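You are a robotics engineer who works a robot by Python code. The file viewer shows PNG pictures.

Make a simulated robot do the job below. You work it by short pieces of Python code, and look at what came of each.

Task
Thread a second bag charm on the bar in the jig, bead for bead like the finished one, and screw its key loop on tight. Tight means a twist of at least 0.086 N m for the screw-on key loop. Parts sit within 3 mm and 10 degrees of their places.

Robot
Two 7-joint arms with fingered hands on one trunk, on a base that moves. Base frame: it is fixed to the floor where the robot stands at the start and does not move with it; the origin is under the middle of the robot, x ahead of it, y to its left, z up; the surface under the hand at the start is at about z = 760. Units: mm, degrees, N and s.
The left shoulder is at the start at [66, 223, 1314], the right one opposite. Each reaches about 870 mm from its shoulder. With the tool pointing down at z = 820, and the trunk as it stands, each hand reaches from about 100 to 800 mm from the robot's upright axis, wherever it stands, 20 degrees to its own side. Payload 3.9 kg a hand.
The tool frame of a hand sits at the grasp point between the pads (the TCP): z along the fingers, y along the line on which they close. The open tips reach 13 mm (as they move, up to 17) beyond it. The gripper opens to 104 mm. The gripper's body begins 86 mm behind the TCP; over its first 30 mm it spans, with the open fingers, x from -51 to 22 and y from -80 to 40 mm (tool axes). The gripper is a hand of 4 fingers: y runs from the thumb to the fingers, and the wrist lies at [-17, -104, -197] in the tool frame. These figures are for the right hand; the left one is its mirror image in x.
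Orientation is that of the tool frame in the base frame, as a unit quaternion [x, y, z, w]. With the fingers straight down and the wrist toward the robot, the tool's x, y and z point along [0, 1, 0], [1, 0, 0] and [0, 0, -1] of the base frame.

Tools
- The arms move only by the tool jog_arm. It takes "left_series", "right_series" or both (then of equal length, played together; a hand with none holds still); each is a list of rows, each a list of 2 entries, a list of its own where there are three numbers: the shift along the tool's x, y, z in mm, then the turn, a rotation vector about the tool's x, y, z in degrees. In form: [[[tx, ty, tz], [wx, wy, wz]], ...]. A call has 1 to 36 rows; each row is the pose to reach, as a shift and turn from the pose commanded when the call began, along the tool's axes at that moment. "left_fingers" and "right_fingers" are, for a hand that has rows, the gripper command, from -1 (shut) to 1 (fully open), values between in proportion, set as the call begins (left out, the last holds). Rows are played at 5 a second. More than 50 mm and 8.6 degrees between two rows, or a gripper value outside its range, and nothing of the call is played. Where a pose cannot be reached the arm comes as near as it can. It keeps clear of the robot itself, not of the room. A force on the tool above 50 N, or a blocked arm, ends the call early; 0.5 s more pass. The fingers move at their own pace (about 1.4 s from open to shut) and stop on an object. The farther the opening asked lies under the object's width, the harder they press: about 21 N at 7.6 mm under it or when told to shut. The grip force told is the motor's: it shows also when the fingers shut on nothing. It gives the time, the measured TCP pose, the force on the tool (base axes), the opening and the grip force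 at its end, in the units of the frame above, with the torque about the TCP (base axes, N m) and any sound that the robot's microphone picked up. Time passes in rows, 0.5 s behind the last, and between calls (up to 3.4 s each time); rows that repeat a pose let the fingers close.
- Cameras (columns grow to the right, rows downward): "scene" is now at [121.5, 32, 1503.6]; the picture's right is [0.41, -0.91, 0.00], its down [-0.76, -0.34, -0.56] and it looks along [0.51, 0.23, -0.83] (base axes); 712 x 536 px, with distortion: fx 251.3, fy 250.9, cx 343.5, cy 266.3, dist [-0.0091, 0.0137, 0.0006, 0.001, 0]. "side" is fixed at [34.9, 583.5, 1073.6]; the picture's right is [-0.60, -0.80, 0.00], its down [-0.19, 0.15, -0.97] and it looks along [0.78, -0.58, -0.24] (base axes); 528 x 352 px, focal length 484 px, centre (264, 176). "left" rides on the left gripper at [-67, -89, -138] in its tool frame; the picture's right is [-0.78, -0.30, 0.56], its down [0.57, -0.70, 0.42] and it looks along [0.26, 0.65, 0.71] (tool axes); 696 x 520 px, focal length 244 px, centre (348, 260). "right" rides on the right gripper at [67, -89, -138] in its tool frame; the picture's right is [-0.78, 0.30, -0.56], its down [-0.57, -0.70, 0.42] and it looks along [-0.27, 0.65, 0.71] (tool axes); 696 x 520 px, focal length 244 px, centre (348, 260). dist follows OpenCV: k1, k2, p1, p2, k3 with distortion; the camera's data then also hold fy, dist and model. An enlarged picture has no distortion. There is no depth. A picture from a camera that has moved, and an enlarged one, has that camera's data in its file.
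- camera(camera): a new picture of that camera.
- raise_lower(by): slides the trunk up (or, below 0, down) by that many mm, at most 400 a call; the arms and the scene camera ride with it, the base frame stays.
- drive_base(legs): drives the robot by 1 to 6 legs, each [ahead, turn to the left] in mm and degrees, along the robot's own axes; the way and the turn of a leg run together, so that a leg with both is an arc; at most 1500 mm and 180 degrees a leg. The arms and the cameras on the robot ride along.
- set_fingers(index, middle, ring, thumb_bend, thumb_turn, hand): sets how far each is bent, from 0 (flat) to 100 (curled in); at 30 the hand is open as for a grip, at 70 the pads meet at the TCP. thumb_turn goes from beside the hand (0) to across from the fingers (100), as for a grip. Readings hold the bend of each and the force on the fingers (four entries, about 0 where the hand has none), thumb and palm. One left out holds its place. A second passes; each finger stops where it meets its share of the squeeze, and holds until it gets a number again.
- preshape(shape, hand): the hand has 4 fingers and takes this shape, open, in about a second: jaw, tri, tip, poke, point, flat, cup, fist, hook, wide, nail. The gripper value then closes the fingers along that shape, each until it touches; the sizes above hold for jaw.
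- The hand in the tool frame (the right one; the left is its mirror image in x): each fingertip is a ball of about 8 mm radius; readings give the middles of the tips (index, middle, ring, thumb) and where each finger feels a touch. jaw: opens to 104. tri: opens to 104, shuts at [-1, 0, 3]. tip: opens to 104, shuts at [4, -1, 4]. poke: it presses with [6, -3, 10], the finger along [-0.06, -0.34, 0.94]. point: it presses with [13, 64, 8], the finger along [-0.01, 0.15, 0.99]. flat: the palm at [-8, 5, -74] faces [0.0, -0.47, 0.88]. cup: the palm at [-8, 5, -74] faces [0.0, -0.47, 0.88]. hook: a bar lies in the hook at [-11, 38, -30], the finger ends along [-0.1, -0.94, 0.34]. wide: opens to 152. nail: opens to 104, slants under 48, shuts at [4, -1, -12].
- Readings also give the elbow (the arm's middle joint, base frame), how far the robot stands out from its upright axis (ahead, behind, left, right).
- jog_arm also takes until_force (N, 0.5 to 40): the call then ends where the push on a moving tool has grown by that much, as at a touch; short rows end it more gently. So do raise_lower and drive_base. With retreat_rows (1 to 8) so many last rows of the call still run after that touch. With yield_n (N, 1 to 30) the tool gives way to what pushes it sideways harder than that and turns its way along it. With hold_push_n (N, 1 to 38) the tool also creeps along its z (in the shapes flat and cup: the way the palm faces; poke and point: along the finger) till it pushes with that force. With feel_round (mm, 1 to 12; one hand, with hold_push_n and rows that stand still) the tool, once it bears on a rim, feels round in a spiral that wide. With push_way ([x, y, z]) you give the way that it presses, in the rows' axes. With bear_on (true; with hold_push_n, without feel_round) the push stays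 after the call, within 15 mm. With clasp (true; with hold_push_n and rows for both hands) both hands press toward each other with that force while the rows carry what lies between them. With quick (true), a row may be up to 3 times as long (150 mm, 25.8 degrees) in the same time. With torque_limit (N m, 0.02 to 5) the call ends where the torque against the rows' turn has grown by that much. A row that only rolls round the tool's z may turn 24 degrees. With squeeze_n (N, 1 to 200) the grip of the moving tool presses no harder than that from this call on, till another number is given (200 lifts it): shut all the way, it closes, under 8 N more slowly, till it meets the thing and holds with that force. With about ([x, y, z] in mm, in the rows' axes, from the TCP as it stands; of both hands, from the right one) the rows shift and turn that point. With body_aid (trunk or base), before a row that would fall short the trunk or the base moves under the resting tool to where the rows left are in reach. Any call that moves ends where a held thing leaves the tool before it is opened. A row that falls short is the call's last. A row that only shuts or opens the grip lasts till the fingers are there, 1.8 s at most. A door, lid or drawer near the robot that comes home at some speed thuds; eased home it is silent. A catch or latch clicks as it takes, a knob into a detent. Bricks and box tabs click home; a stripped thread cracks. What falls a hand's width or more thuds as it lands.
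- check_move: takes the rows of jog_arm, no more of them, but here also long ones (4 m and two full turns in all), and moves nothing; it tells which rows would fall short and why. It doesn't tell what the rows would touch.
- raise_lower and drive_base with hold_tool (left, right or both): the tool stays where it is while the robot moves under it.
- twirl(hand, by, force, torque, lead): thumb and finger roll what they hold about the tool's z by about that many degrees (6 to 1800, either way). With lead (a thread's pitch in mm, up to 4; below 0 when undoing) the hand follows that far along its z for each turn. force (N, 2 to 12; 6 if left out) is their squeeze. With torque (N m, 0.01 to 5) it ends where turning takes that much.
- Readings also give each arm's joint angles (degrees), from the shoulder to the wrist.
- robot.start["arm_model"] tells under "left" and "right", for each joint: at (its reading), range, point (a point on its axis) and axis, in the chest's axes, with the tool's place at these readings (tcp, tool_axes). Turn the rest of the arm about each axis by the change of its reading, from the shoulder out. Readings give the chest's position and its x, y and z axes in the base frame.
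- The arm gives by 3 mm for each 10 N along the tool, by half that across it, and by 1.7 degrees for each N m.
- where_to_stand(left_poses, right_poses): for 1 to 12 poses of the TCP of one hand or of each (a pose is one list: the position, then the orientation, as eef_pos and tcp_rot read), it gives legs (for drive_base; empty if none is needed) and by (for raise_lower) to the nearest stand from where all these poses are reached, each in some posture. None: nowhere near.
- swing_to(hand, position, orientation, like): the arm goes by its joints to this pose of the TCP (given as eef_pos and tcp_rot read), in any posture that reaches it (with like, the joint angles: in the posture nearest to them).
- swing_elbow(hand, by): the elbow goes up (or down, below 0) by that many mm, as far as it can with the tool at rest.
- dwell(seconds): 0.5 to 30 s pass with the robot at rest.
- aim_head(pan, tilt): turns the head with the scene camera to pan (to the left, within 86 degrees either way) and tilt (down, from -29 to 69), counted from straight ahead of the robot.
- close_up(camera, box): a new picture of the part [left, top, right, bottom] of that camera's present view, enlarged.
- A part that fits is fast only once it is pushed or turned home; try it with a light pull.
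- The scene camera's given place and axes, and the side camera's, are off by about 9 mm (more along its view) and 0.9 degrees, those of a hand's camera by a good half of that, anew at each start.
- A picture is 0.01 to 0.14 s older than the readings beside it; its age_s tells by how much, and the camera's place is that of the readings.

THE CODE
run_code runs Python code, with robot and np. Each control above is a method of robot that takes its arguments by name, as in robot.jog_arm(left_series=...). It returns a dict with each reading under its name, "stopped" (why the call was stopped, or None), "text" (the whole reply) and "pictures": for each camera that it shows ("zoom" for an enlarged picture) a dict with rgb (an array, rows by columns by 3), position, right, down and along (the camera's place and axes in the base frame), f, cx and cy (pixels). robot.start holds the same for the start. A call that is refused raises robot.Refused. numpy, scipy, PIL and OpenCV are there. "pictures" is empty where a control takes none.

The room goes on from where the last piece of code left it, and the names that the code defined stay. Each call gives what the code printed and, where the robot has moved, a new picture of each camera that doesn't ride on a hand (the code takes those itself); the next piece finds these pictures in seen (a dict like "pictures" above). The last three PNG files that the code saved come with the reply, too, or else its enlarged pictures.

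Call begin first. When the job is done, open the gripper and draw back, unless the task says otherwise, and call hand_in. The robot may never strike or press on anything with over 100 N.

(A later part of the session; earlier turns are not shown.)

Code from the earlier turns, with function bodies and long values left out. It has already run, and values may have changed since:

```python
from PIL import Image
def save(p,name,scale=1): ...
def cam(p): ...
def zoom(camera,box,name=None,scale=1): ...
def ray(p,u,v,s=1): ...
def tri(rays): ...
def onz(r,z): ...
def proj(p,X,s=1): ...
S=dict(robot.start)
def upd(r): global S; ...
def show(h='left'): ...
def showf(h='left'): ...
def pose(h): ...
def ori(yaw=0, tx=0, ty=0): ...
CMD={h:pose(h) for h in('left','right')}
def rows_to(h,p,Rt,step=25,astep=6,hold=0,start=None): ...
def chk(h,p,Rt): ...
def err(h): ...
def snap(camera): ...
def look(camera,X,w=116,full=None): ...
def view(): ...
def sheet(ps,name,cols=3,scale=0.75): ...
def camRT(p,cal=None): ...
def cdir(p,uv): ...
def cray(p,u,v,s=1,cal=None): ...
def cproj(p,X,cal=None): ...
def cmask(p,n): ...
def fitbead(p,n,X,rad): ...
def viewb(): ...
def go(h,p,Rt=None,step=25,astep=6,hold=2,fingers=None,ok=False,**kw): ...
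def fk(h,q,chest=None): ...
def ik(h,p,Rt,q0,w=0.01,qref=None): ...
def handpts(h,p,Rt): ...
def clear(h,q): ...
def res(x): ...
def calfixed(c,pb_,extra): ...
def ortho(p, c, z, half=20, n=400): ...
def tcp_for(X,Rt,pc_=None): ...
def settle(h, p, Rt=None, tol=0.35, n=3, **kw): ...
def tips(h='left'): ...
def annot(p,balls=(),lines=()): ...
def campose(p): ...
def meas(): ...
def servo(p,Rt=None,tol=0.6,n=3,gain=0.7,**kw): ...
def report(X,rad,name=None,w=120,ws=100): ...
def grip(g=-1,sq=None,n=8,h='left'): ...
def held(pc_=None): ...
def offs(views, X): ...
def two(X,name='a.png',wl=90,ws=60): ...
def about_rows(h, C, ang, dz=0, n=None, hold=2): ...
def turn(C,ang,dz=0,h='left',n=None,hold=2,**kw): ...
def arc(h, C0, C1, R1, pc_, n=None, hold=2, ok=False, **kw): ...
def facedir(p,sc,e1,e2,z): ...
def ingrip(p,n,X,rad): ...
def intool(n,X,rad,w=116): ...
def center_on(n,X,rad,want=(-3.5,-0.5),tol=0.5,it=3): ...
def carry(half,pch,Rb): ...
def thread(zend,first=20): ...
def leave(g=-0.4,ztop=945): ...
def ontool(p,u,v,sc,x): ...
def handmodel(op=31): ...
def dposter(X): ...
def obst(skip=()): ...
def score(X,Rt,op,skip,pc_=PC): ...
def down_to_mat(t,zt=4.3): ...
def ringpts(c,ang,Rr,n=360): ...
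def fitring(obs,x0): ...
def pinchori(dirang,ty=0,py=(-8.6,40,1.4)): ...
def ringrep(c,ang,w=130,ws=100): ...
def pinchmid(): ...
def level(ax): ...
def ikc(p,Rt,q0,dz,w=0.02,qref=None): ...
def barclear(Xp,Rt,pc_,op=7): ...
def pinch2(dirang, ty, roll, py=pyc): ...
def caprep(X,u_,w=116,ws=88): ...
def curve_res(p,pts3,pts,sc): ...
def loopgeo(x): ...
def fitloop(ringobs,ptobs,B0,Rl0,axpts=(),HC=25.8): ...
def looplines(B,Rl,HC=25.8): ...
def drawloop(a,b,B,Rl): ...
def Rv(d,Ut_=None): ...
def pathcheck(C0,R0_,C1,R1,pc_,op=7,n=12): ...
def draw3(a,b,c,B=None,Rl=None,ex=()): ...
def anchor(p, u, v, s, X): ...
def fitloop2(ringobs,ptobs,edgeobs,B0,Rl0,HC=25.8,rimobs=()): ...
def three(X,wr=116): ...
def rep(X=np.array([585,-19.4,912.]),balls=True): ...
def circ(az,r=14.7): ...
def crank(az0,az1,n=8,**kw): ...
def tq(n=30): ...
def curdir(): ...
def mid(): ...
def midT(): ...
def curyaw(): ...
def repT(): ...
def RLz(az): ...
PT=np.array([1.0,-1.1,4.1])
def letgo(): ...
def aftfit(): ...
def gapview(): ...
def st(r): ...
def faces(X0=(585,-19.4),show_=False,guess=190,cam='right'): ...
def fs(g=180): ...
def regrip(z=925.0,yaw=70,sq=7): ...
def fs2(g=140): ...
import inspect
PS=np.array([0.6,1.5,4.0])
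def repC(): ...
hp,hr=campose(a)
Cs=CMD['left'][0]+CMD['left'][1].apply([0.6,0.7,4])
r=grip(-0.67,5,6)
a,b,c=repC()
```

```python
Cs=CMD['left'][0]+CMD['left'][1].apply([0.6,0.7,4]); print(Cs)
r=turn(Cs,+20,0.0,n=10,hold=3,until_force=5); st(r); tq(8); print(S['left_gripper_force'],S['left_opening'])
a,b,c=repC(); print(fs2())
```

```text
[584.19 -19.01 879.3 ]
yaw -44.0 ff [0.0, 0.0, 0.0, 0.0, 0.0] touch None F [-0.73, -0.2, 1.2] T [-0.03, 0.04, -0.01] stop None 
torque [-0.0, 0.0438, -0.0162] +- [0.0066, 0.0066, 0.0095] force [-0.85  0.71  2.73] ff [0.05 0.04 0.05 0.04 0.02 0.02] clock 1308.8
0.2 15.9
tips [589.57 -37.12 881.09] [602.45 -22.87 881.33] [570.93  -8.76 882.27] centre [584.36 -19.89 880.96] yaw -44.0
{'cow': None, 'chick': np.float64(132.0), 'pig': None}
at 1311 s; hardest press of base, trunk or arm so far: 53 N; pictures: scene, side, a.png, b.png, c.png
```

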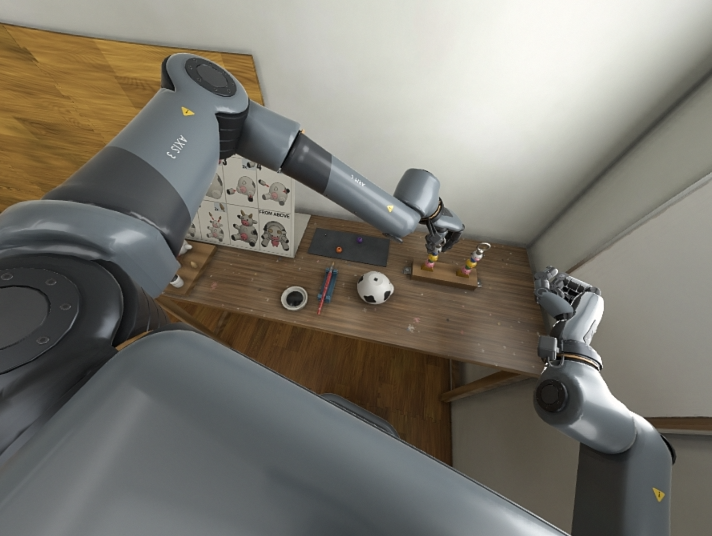

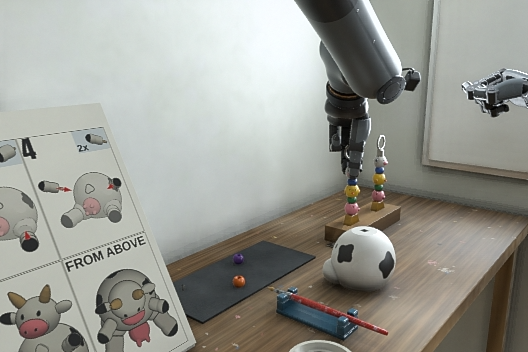

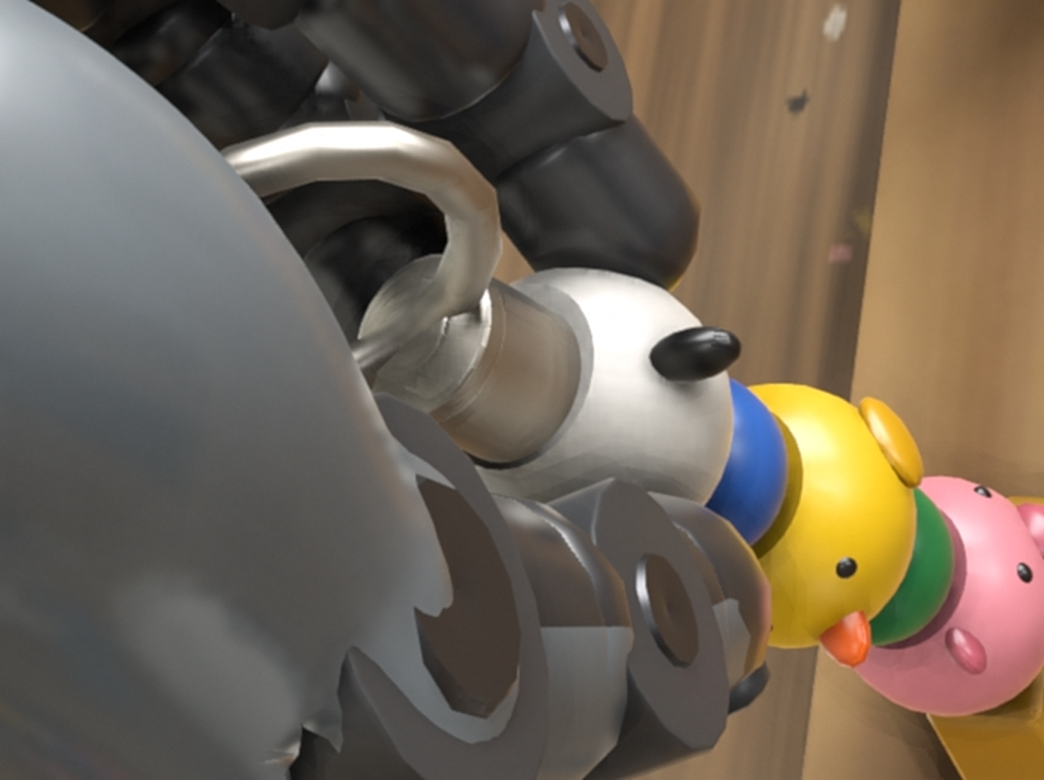

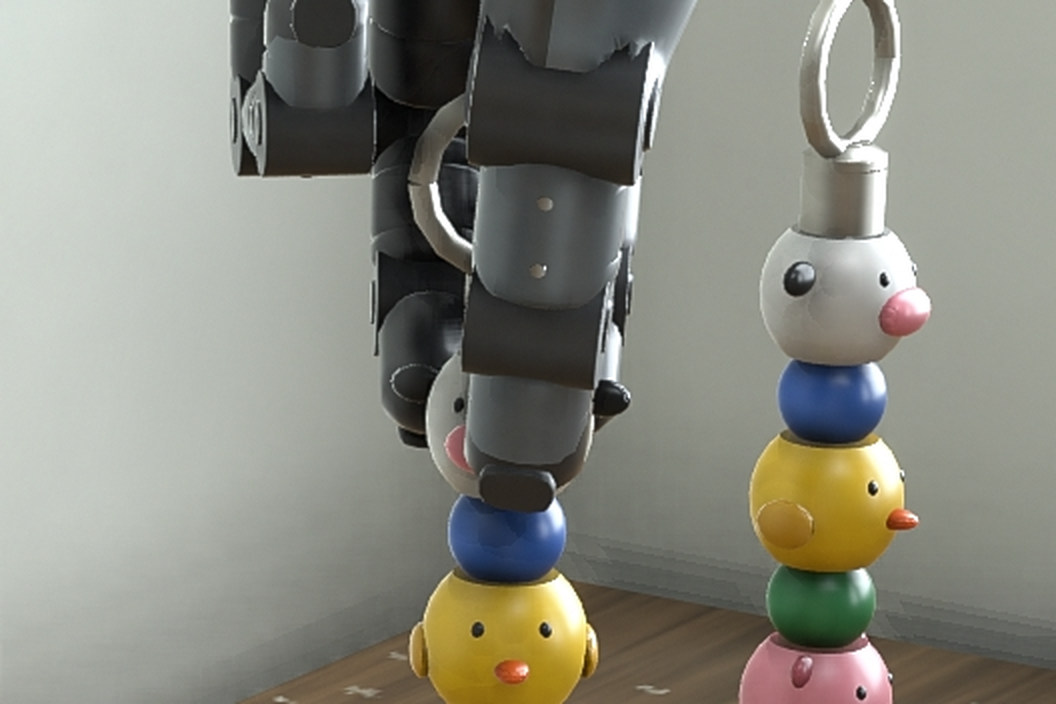

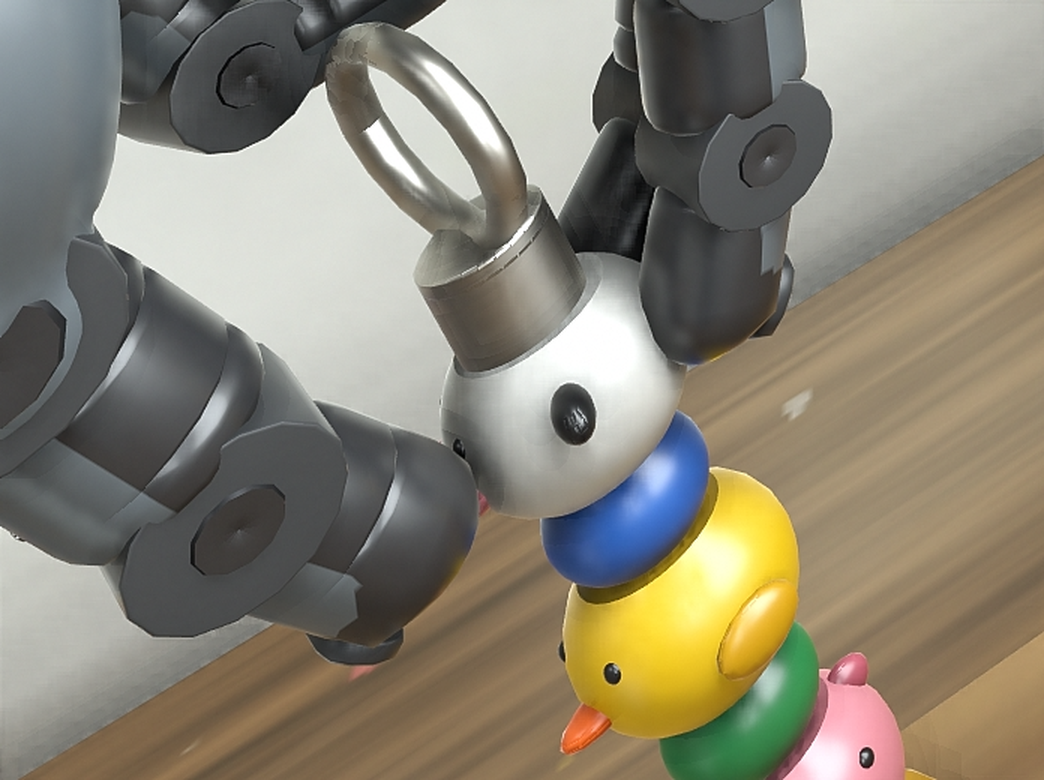

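```python
print(faces(guess=200), faces(X0=(608,-117),guess=193))
def whole():
    a=look('right',np.array([585,-19.4,850.]),200); b=look('side',np.array([596,-68,855.]),150); c=look('left',np.array([585,-19.4,830.]),160)
    for p,n in((a,'a.png'),(b,'b.png'),(c,'c.png')): Image.fromarray(np.asarray(p['rgb']).astype(np.uint8)).save(n)
whole()
```

```text
{'cow': None, 'chick': None, 'pig': (np.float64(226.6), np.float64(9.7))} {'cow': (np.float64(193.8), np.float64(9.8)), 'chick': (np.float64(193.5), np.float64(9.7)), 'pig': (np.float64(193.8), np.float64(9.7))}
at 1316 s; hardest press of base, trunk or arm so far: 53 N; pictures: a.png, b.png, c.png
```

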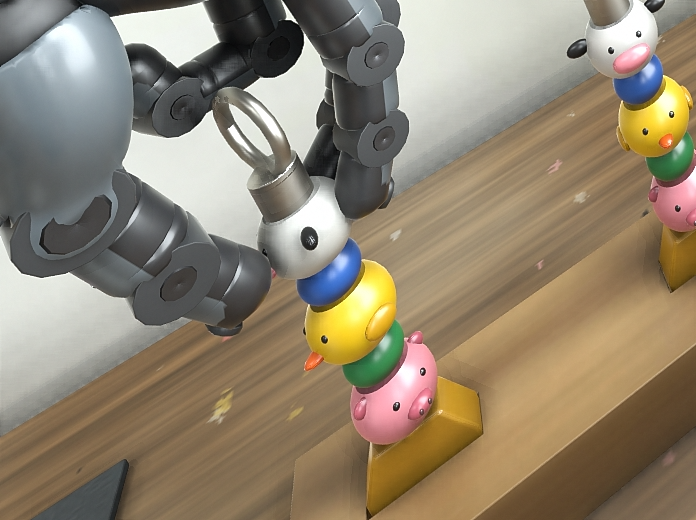

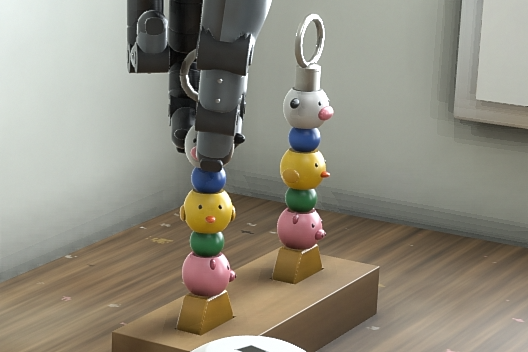

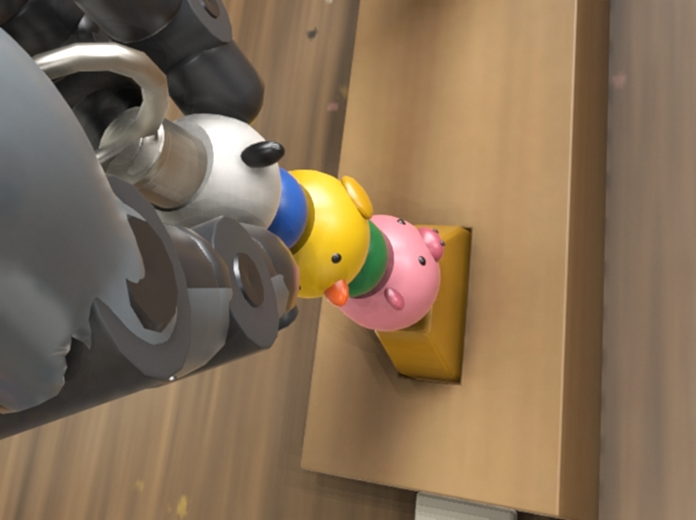

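```python
Cs=CMD['left'][0]+CMD['left'][1].apply([0.6,0.7,4]); print(Cs)
r=turn(Cs,-33,0.0,n=14,hold=0,until_force=5); st(r); tq(6); print(S['left_gripper_force'],S['left_opening'])
print(faces(guess=200), fs2())
a,b,c=repC()
```

```text
[584.19 -19.01 879.3 ]
yaw -77.0 ff [0.0, 0.0, 0.0, 0.1, 0.0] touch None F None T [0.01, -0.03, 0.01] stop None 
torque [0.0383, -0.0033, 0.0117] +- [0.014, 0.0073, 0.0068] force [-0.25 -0.15  2.73] ff [0.08 0.05 0.   0.05 0.12 0.02] clock 1326.1
0.3 15.4
{'cow': None, 'chick': None, 'pig': (np.float64(213.8), np.float64(9.7))} {'cow': None, 'chick': np.float64(119.0), 'pig': None}
tips [578.69 -36.81 882.85] [596.67 -32.91 882.44] [578.88  -0.72 883.49] centre [583.68 -19.51 882.74] yaw -77.0
at 1328 s; hardest press of base, trunk or arm so far: 53 N; pictures: scene, side, a.png, b.png, c.png
```

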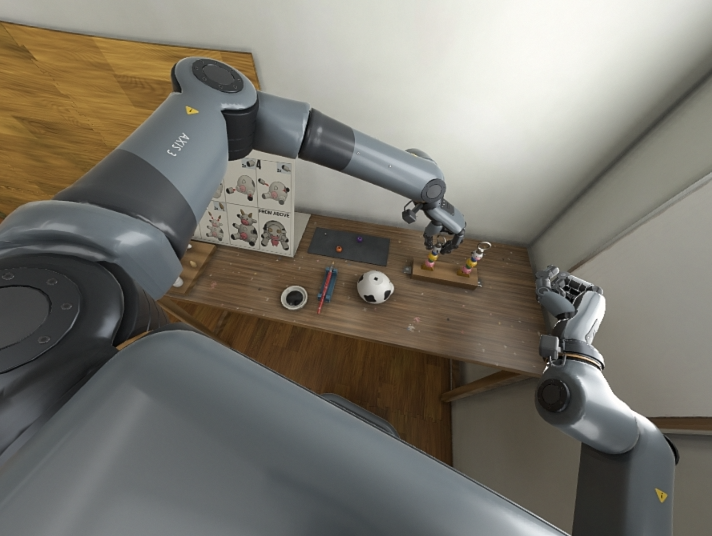

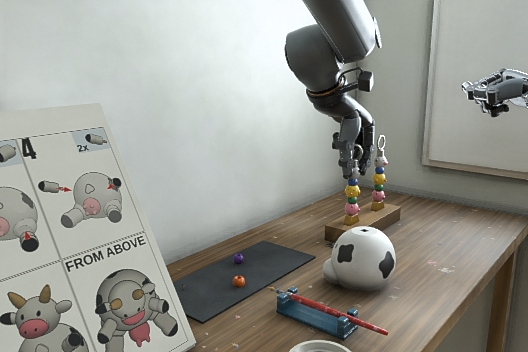

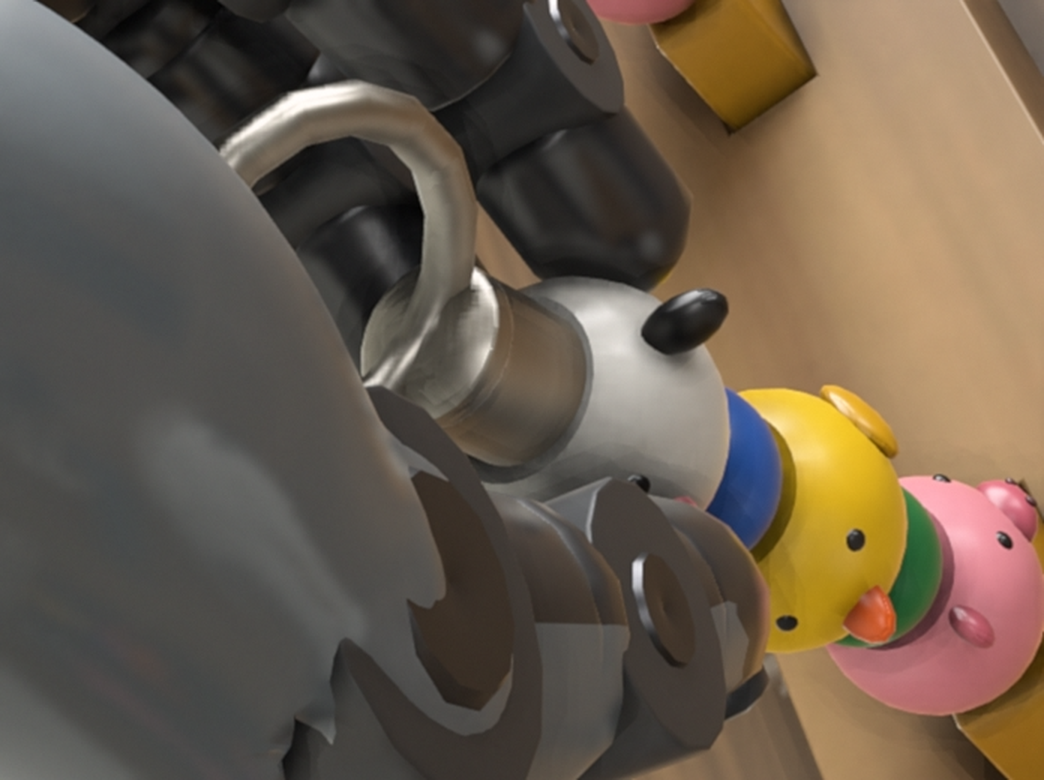

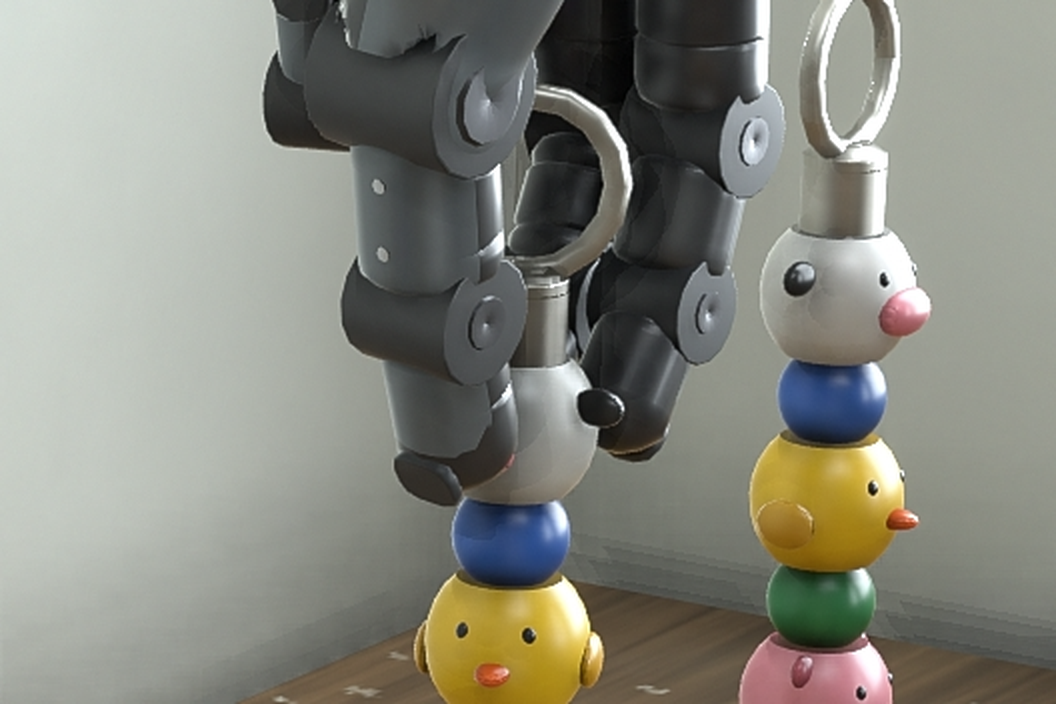

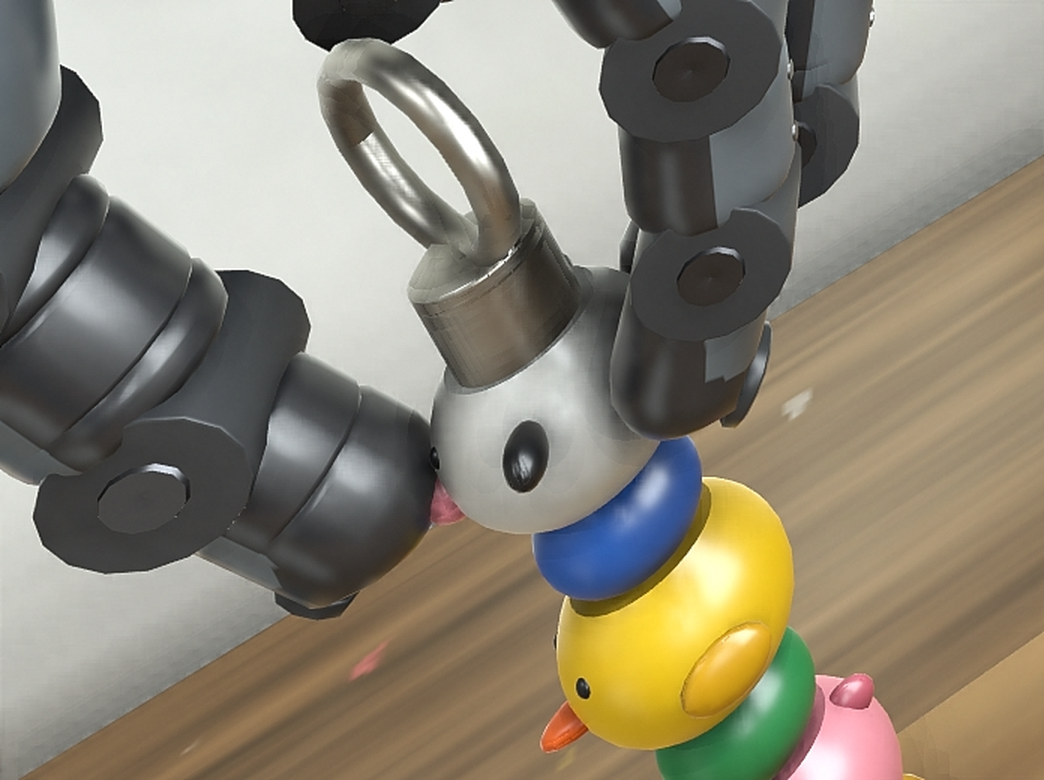

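```python
r=grip(-0.19,None,7); st(r); showf()
r=arc('left',None,np.array([585.0,-21.1,948.]),ori(-77),PT,n=16,hold=2,until_force=1.5,ok=True); st(r); show()
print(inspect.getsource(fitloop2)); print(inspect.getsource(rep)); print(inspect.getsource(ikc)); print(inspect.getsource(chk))
print(faces(guess=200), fs2())
a,b,c=repT()
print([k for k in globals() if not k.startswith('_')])
```

```text
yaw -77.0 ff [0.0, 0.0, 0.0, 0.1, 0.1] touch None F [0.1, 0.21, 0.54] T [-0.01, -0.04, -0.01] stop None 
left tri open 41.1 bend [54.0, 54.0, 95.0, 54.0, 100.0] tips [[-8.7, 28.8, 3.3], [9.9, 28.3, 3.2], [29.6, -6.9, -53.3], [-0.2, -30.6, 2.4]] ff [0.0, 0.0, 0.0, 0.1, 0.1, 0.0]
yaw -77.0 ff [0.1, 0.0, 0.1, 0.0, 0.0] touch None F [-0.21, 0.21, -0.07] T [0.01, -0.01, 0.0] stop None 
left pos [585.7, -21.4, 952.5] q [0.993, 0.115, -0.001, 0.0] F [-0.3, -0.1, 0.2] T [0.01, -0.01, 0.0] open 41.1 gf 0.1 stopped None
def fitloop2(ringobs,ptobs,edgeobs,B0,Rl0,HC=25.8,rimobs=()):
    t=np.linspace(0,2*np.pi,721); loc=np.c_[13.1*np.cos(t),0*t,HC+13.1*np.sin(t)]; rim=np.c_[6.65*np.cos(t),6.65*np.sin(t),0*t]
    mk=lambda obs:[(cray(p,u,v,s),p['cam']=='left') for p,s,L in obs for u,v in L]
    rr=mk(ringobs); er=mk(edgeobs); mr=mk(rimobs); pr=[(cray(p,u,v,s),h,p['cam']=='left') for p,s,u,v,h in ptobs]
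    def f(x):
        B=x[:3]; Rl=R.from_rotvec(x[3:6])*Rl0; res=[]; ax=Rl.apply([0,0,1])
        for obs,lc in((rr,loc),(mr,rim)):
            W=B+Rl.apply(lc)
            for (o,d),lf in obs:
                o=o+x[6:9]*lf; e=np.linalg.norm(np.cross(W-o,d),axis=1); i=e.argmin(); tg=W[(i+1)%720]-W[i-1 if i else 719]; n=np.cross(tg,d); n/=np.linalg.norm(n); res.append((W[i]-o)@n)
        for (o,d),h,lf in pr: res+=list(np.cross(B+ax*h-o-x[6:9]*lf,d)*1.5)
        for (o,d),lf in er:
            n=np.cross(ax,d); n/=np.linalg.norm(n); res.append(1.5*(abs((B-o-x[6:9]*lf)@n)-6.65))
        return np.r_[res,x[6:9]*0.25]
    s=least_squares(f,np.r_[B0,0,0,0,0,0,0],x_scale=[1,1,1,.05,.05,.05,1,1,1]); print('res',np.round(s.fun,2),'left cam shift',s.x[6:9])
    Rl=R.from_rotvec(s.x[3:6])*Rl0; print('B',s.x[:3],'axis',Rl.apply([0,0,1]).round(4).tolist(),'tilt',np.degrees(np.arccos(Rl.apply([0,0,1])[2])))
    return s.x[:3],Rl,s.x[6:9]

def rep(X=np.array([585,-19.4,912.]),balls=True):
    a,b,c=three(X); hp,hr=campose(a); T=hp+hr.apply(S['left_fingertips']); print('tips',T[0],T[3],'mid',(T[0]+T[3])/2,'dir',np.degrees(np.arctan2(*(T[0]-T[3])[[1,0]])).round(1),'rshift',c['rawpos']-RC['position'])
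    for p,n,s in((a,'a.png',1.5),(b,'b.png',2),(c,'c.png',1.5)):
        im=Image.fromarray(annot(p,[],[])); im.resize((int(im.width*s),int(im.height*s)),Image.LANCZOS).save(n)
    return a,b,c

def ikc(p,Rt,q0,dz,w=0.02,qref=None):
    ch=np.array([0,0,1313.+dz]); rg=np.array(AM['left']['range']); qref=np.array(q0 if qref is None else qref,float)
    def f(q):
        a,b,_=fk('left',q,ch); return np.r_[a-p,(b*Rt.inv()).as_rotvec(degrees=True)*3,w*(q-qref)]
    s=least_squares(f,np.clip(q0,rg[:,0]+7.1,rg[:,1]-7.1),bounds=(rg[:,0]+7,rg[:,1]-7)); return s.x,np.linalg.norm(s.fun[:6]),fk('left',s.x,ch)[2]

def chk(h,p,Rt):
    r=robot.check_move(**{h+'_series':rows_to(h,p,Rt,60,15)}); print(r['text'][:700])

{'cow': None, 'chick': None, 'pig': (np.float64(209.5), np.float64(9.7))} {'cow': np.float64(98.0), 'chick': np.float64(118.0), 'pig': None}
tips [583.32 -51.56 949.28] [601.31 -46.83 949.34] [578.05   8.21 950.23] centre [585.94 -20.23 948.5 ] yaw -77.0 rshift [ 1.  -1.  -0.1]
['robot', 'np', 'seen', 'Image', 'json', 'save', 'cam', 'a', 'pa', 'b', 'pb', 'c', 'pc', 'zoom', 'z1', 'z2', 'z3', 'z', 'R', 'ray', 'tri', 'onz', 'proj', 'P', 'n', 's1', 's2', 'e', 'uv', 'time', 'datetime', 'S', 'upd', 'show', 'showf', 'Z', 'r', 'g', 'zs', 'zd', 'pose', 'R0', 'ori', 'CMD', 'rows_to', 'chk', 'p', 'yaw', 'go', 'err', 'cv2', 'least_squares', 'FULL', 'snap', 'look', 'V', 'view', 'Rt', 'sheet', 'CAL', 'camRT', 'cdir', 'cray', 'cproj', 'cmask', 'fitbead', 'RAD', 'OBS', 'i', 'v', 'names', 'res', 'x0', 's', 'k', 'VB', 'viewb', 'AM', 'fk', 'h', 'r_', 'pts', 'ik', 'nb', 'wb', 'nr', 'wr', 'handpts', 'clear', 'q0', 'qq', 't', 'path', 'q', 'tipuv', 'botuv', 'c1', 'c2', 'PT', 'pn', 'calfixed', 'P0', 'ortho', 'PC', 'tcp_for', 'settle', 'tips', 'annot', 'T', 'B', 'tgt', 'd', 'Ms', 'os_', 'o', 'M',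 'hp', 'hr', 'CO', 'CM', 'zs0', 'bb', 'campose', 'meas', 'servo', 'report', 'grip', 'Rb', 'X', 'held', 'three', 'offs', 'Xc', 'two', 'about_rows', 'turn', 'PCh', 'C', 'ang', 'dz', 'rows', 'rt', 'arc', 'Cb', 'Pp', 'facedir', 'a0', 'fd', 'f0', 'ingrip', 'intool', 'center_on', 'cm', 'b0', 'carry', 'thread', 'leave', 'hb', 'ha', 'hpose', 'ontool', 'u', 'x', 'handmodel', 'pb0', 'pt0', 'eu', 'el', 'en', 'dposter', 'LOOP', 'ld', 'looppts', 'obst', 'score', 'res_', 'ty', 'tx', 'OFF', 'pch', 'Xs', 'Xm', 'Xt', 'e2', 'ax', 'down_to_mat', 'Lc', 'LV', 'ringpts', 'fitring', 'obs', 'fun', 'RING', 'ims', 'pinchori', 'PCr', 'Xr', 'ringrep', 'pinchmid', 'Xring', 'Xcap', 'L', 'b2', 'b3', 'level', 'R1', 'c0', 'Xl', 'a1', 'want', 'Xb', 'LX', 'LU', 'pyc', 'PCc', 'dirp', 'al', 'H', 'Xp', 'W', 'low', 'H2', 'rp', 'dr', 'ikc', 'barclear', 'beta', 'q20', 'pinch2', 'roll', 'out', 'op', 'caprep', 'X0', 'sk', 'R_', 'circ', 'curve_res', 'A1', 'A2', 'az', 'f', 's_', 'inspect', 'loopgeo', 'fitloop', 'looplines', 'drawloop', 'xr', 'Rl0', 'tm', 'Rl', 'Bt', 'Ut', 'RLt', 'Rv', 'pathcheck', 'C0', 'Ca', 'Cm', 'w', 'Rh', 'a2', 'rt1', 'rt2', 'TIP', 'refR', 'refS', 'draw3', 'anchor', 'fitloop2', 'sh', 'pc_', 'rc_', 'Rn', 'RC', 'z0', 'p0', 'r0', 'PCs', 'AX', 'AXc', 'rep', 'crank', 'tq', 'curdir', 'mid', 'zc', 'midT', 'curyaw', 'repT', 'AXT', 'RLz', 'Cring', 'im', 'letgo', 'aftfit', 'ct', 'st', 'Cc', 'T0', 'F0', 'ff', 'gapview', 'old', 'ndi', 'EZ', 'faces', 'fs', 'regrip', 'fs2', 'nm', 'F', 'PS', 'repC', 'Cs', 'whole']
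at 1337 s; hardest press of base, trunk or arm so far: 53 N; pictures: scene, side, a.png, b.png, c.png
```

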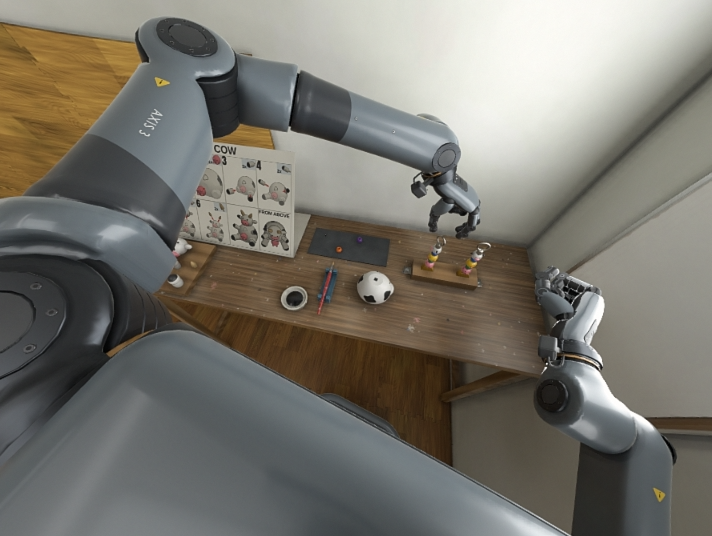

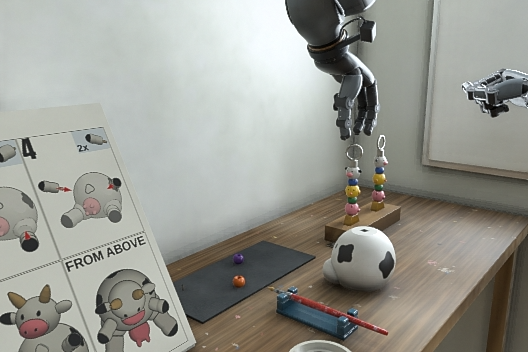

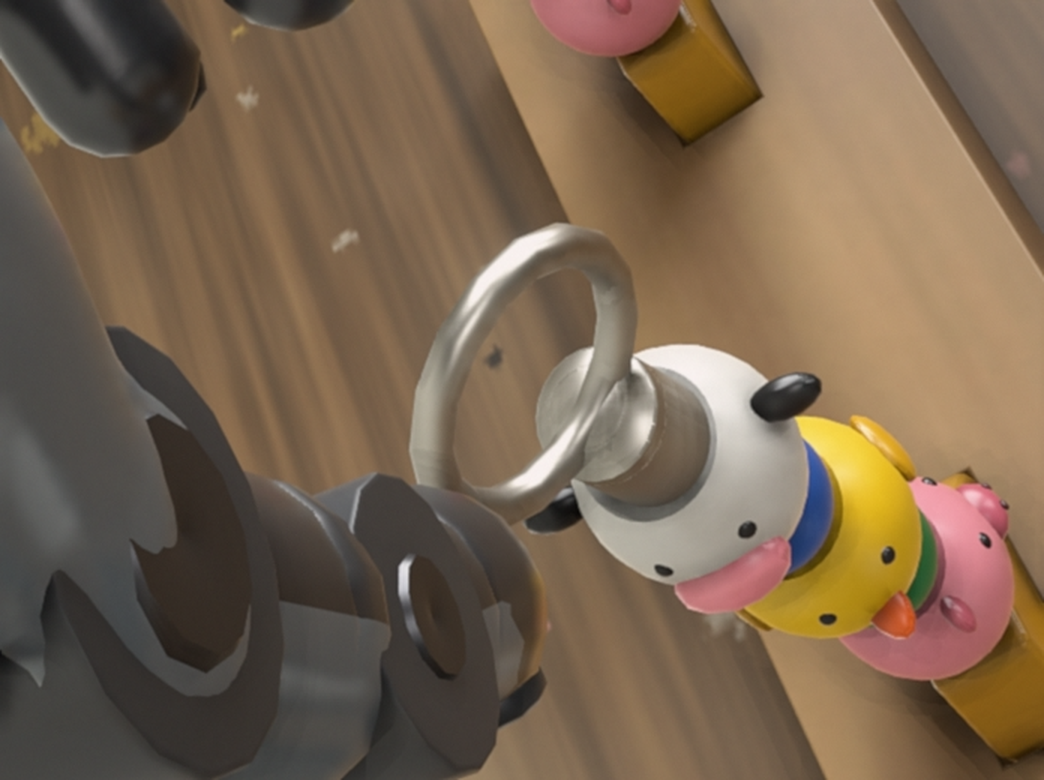

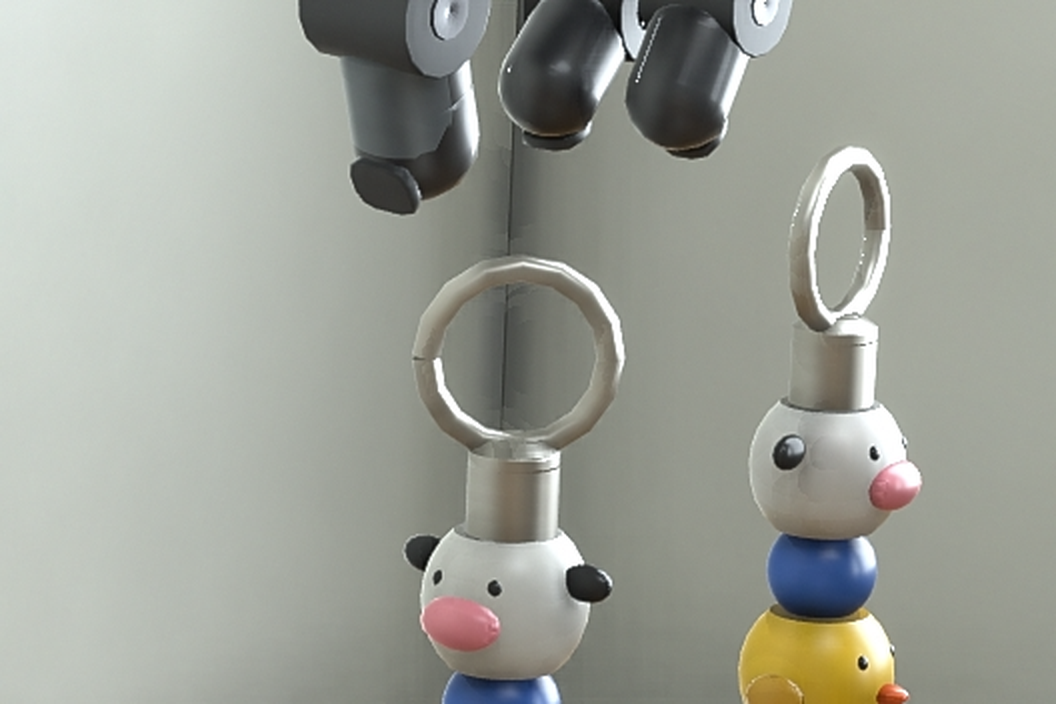

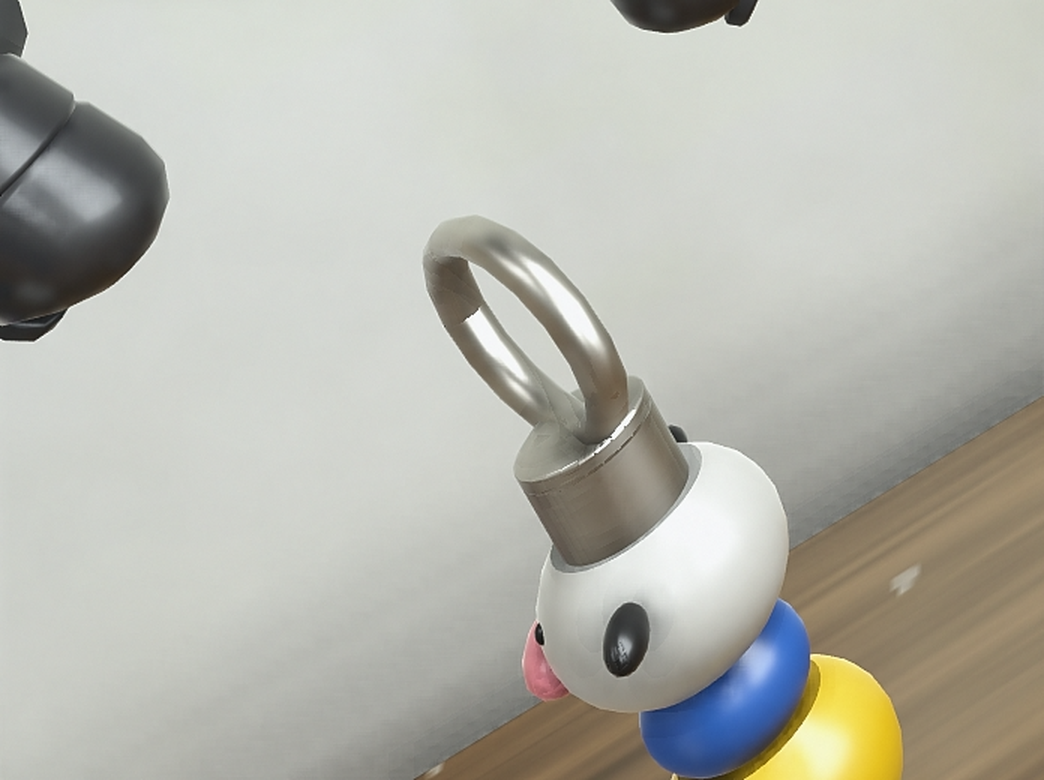

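```python
print('ring centre',tri([cray(b,519,355,2),cray(c,525,330,1.5)]) if True else None)
r=grip(-0.65,None,4)
arc('left',None,np.array([584.6,-21.3,948.]),ori(-42),PT,n=8,hold=1)
arc('left',None,np.array([584.6,-21.3,923.6]),ori(-42),PT,n=8,hold=3,until_force=1.5); show()
r=grip(-1,9,12); st(r)
r=go('left',CMD['left'][0]+[0,0,-0.6],step=0.6,hold=4); st(r)
a,b,c=repT()
```

```text
ring centre (array([584.13, -19.09, 915.06]), [0.14, 0.14])
left pos [586.3, -24.0, 928.4] q [0.914, 0.406, -0.002, 0.002] F [0.3, 0.1, -0.7] T [0.02, 0.0, 0.02] open 20.2 gf 0.1 stopped None
yaw -42.0 ff [4.8, 2.7, 0.0, 0.0, 7.2] touch [[-8.2, -0.3, 3.1], [9.7, 0.0, 2.4], None, [0.0, -3.6, 0.1]] F [0.08, 0.02, 0.09] T [-0.04, -0.05, 0.0] stop None 
yaw -42.0 ff [4.7, 2.8, 0.0, 0.0, 7.3] touch [[-7.7, -0.6, 3.6], [9.7, -0.5, 2.5], None, [0.0, -3.0, 0.6]] F [0.31, 0.07, -0.11] T [0.03, -0.06, 0.03] stop None 
tips [584.46 -31.59 924.36] [598.13 -18.45 925.64] [578.83 -16.59 926.32] centre [586.1  -21.23 924.64] yaw -42.0 rshift [ 1.2 -1.  -0.2]
at 1348 s; hardest press of base, trunk or arm so far: 53 N; pictures: scene, side, a.png, b.png, c.png
```

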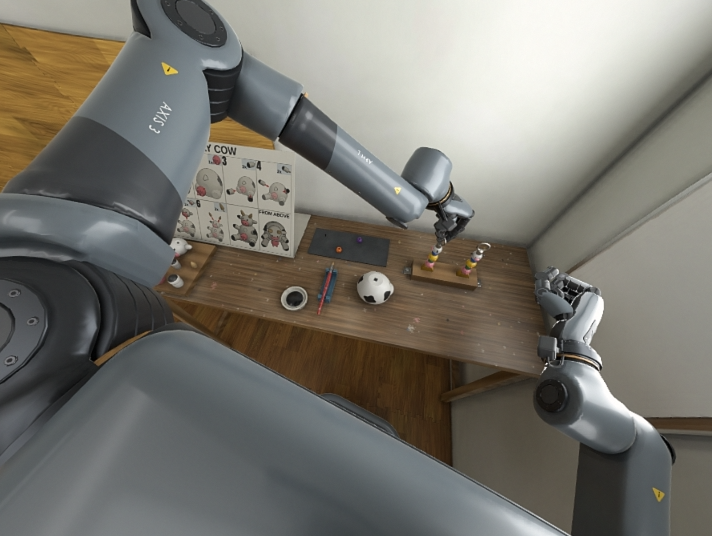

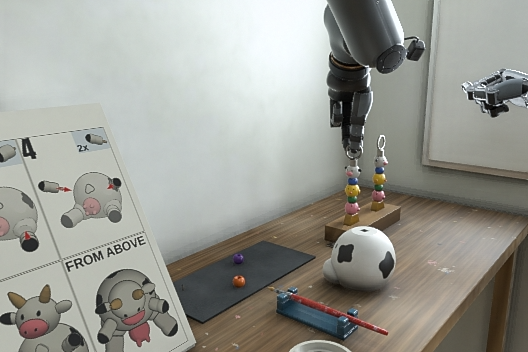

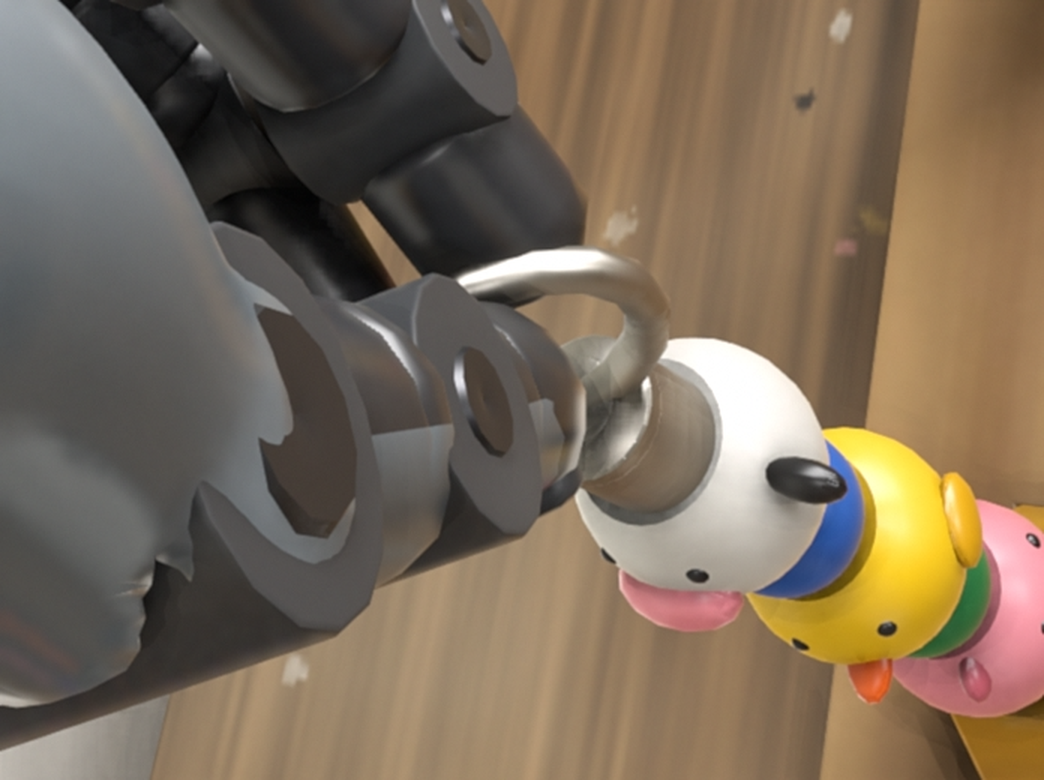

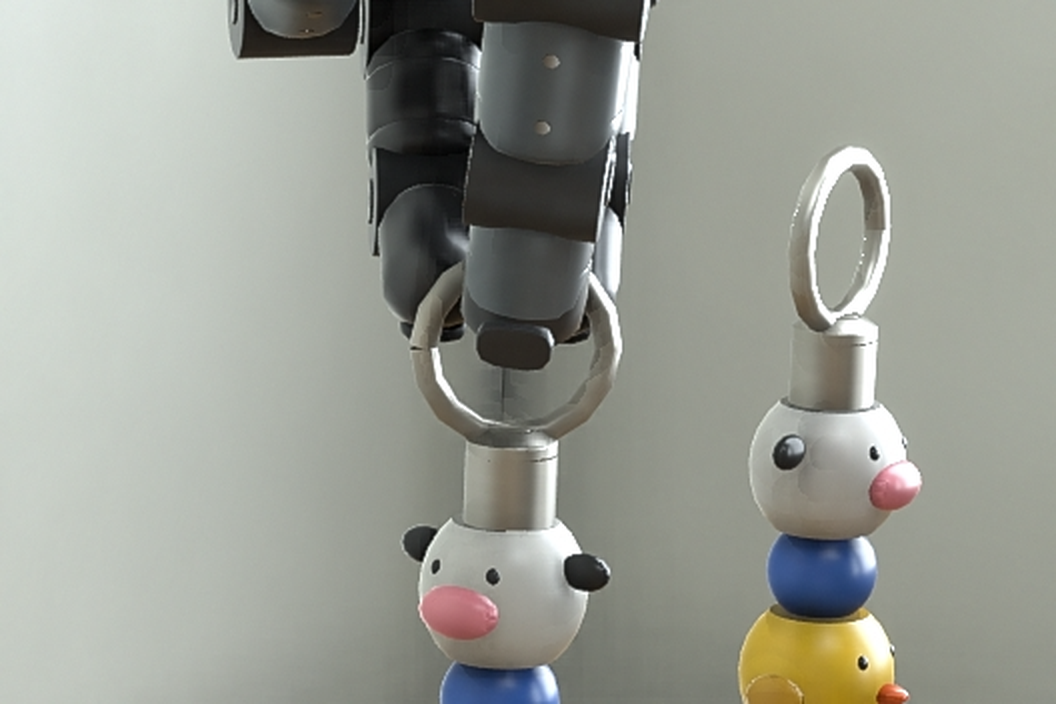

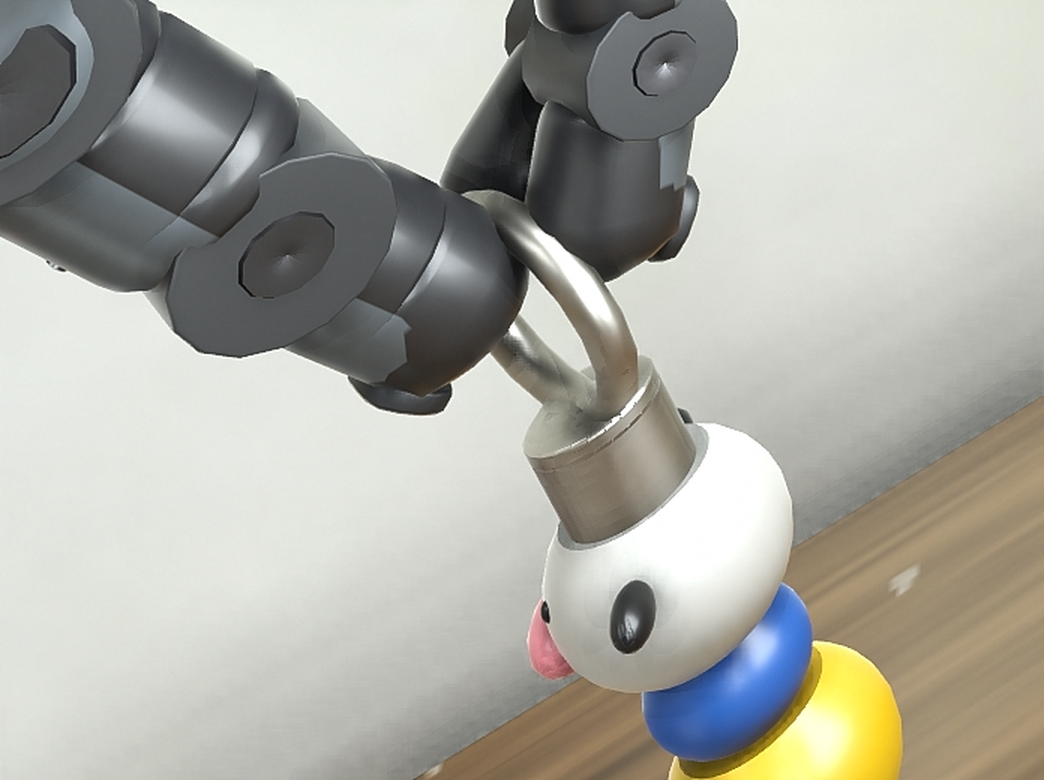

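```python
r=go('left',CMD['left'][0]+[-0.6,0.8,-1.3],step=0.6,hold=3); st(r)
Cc=midT()
for i in range(4):
    r=turn(Cc,+28,0.06,n=10,hold=1,torque_limit=0.1); st(r)
    print(fs(200),fs2())
    if r['stopped']: break
a,b,c=repT()
```

```text
yaw -42.0 ff [3.1, 2.0, 0.0, 0.0, 5.2] touch [[-8.2, 1.2, 3.0], [10.2, 0.9, 3.5], None, [0.2, -3.1, -0.2]] F [0.11, 0.19, 0.26] T [-0.02, -0.01, 0.03] stop None 
yaw -14.0 ff [2.5, 5.7, 0.0, 0.0, 7.7] touch [[-7.3, -0.8, 1.2], [10.0, 2.8, 3.9], None, [-1.2, -3.4, -0.2]] F None T [0.0, -0.06, -0.1] stop None 
{'cow': None, 'chick': None, 'pig': 211.5} {'cow': np.float64(108.0), 'chick': np.float64(125.0), 'pig': None}
yaw 14.0 ff [1.9, 5.4, 0.0, 0.1, 7.1] touch [[-6.6, -1.1, 1.3], [10.2, 2.0, 3.8], None, [-1.9, -4.2, -1.5]] F None T [0.01, -0.05, -0.02] stop None 
{'cow': None, 'chick': None, 'pig': 211.0} {'cow': np.float64(109.0), 'chick': np.float64(127.0), 'pig': None}
yaw 42.0 ff [1.5, 4.7, 0.1, 0.0, 5.6] touch [[-7.5, -0.5, 0.9], [9.6, 2.1, 4.6], None, [-2.2, -4.4, -0.4]] F None T [0.04, -0.03, -0.01] stop None 
{'cow': None, 'chick': None, 'pig': 211.1} {'cow': np.float64(110.0), 'chick': np.float64(128.0), 'pig': None}
yaw 70.0 ff [1.2, 4.3, 0.0, 0.0, 5.1] touch [[-7.0, -1.3, 1.1], [10.5, 1.1, 4.1], None, [-0.5, -4.0, -1.1]] F None T [0.06, -0.03, -0.02] stop None 
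{'cow': None, 'chick': None, 'pig': 210.8} {'cow': np.float64(107.0), 'chick': np.float64(126.0), 'pig': None}
tips [596.45 -16.39 921.58] [579.39  -8.04 922.46] [584.63 -27.58 923.98] centre [586.45 -20.04 921.5 ] yaw 70.0 rshift [ 1.  -1.1  0. ]
at 1360 s; hardest press of base, trunk or arm so far: 53 N; pictures: scene, side, a.png, b.png, c.png
```

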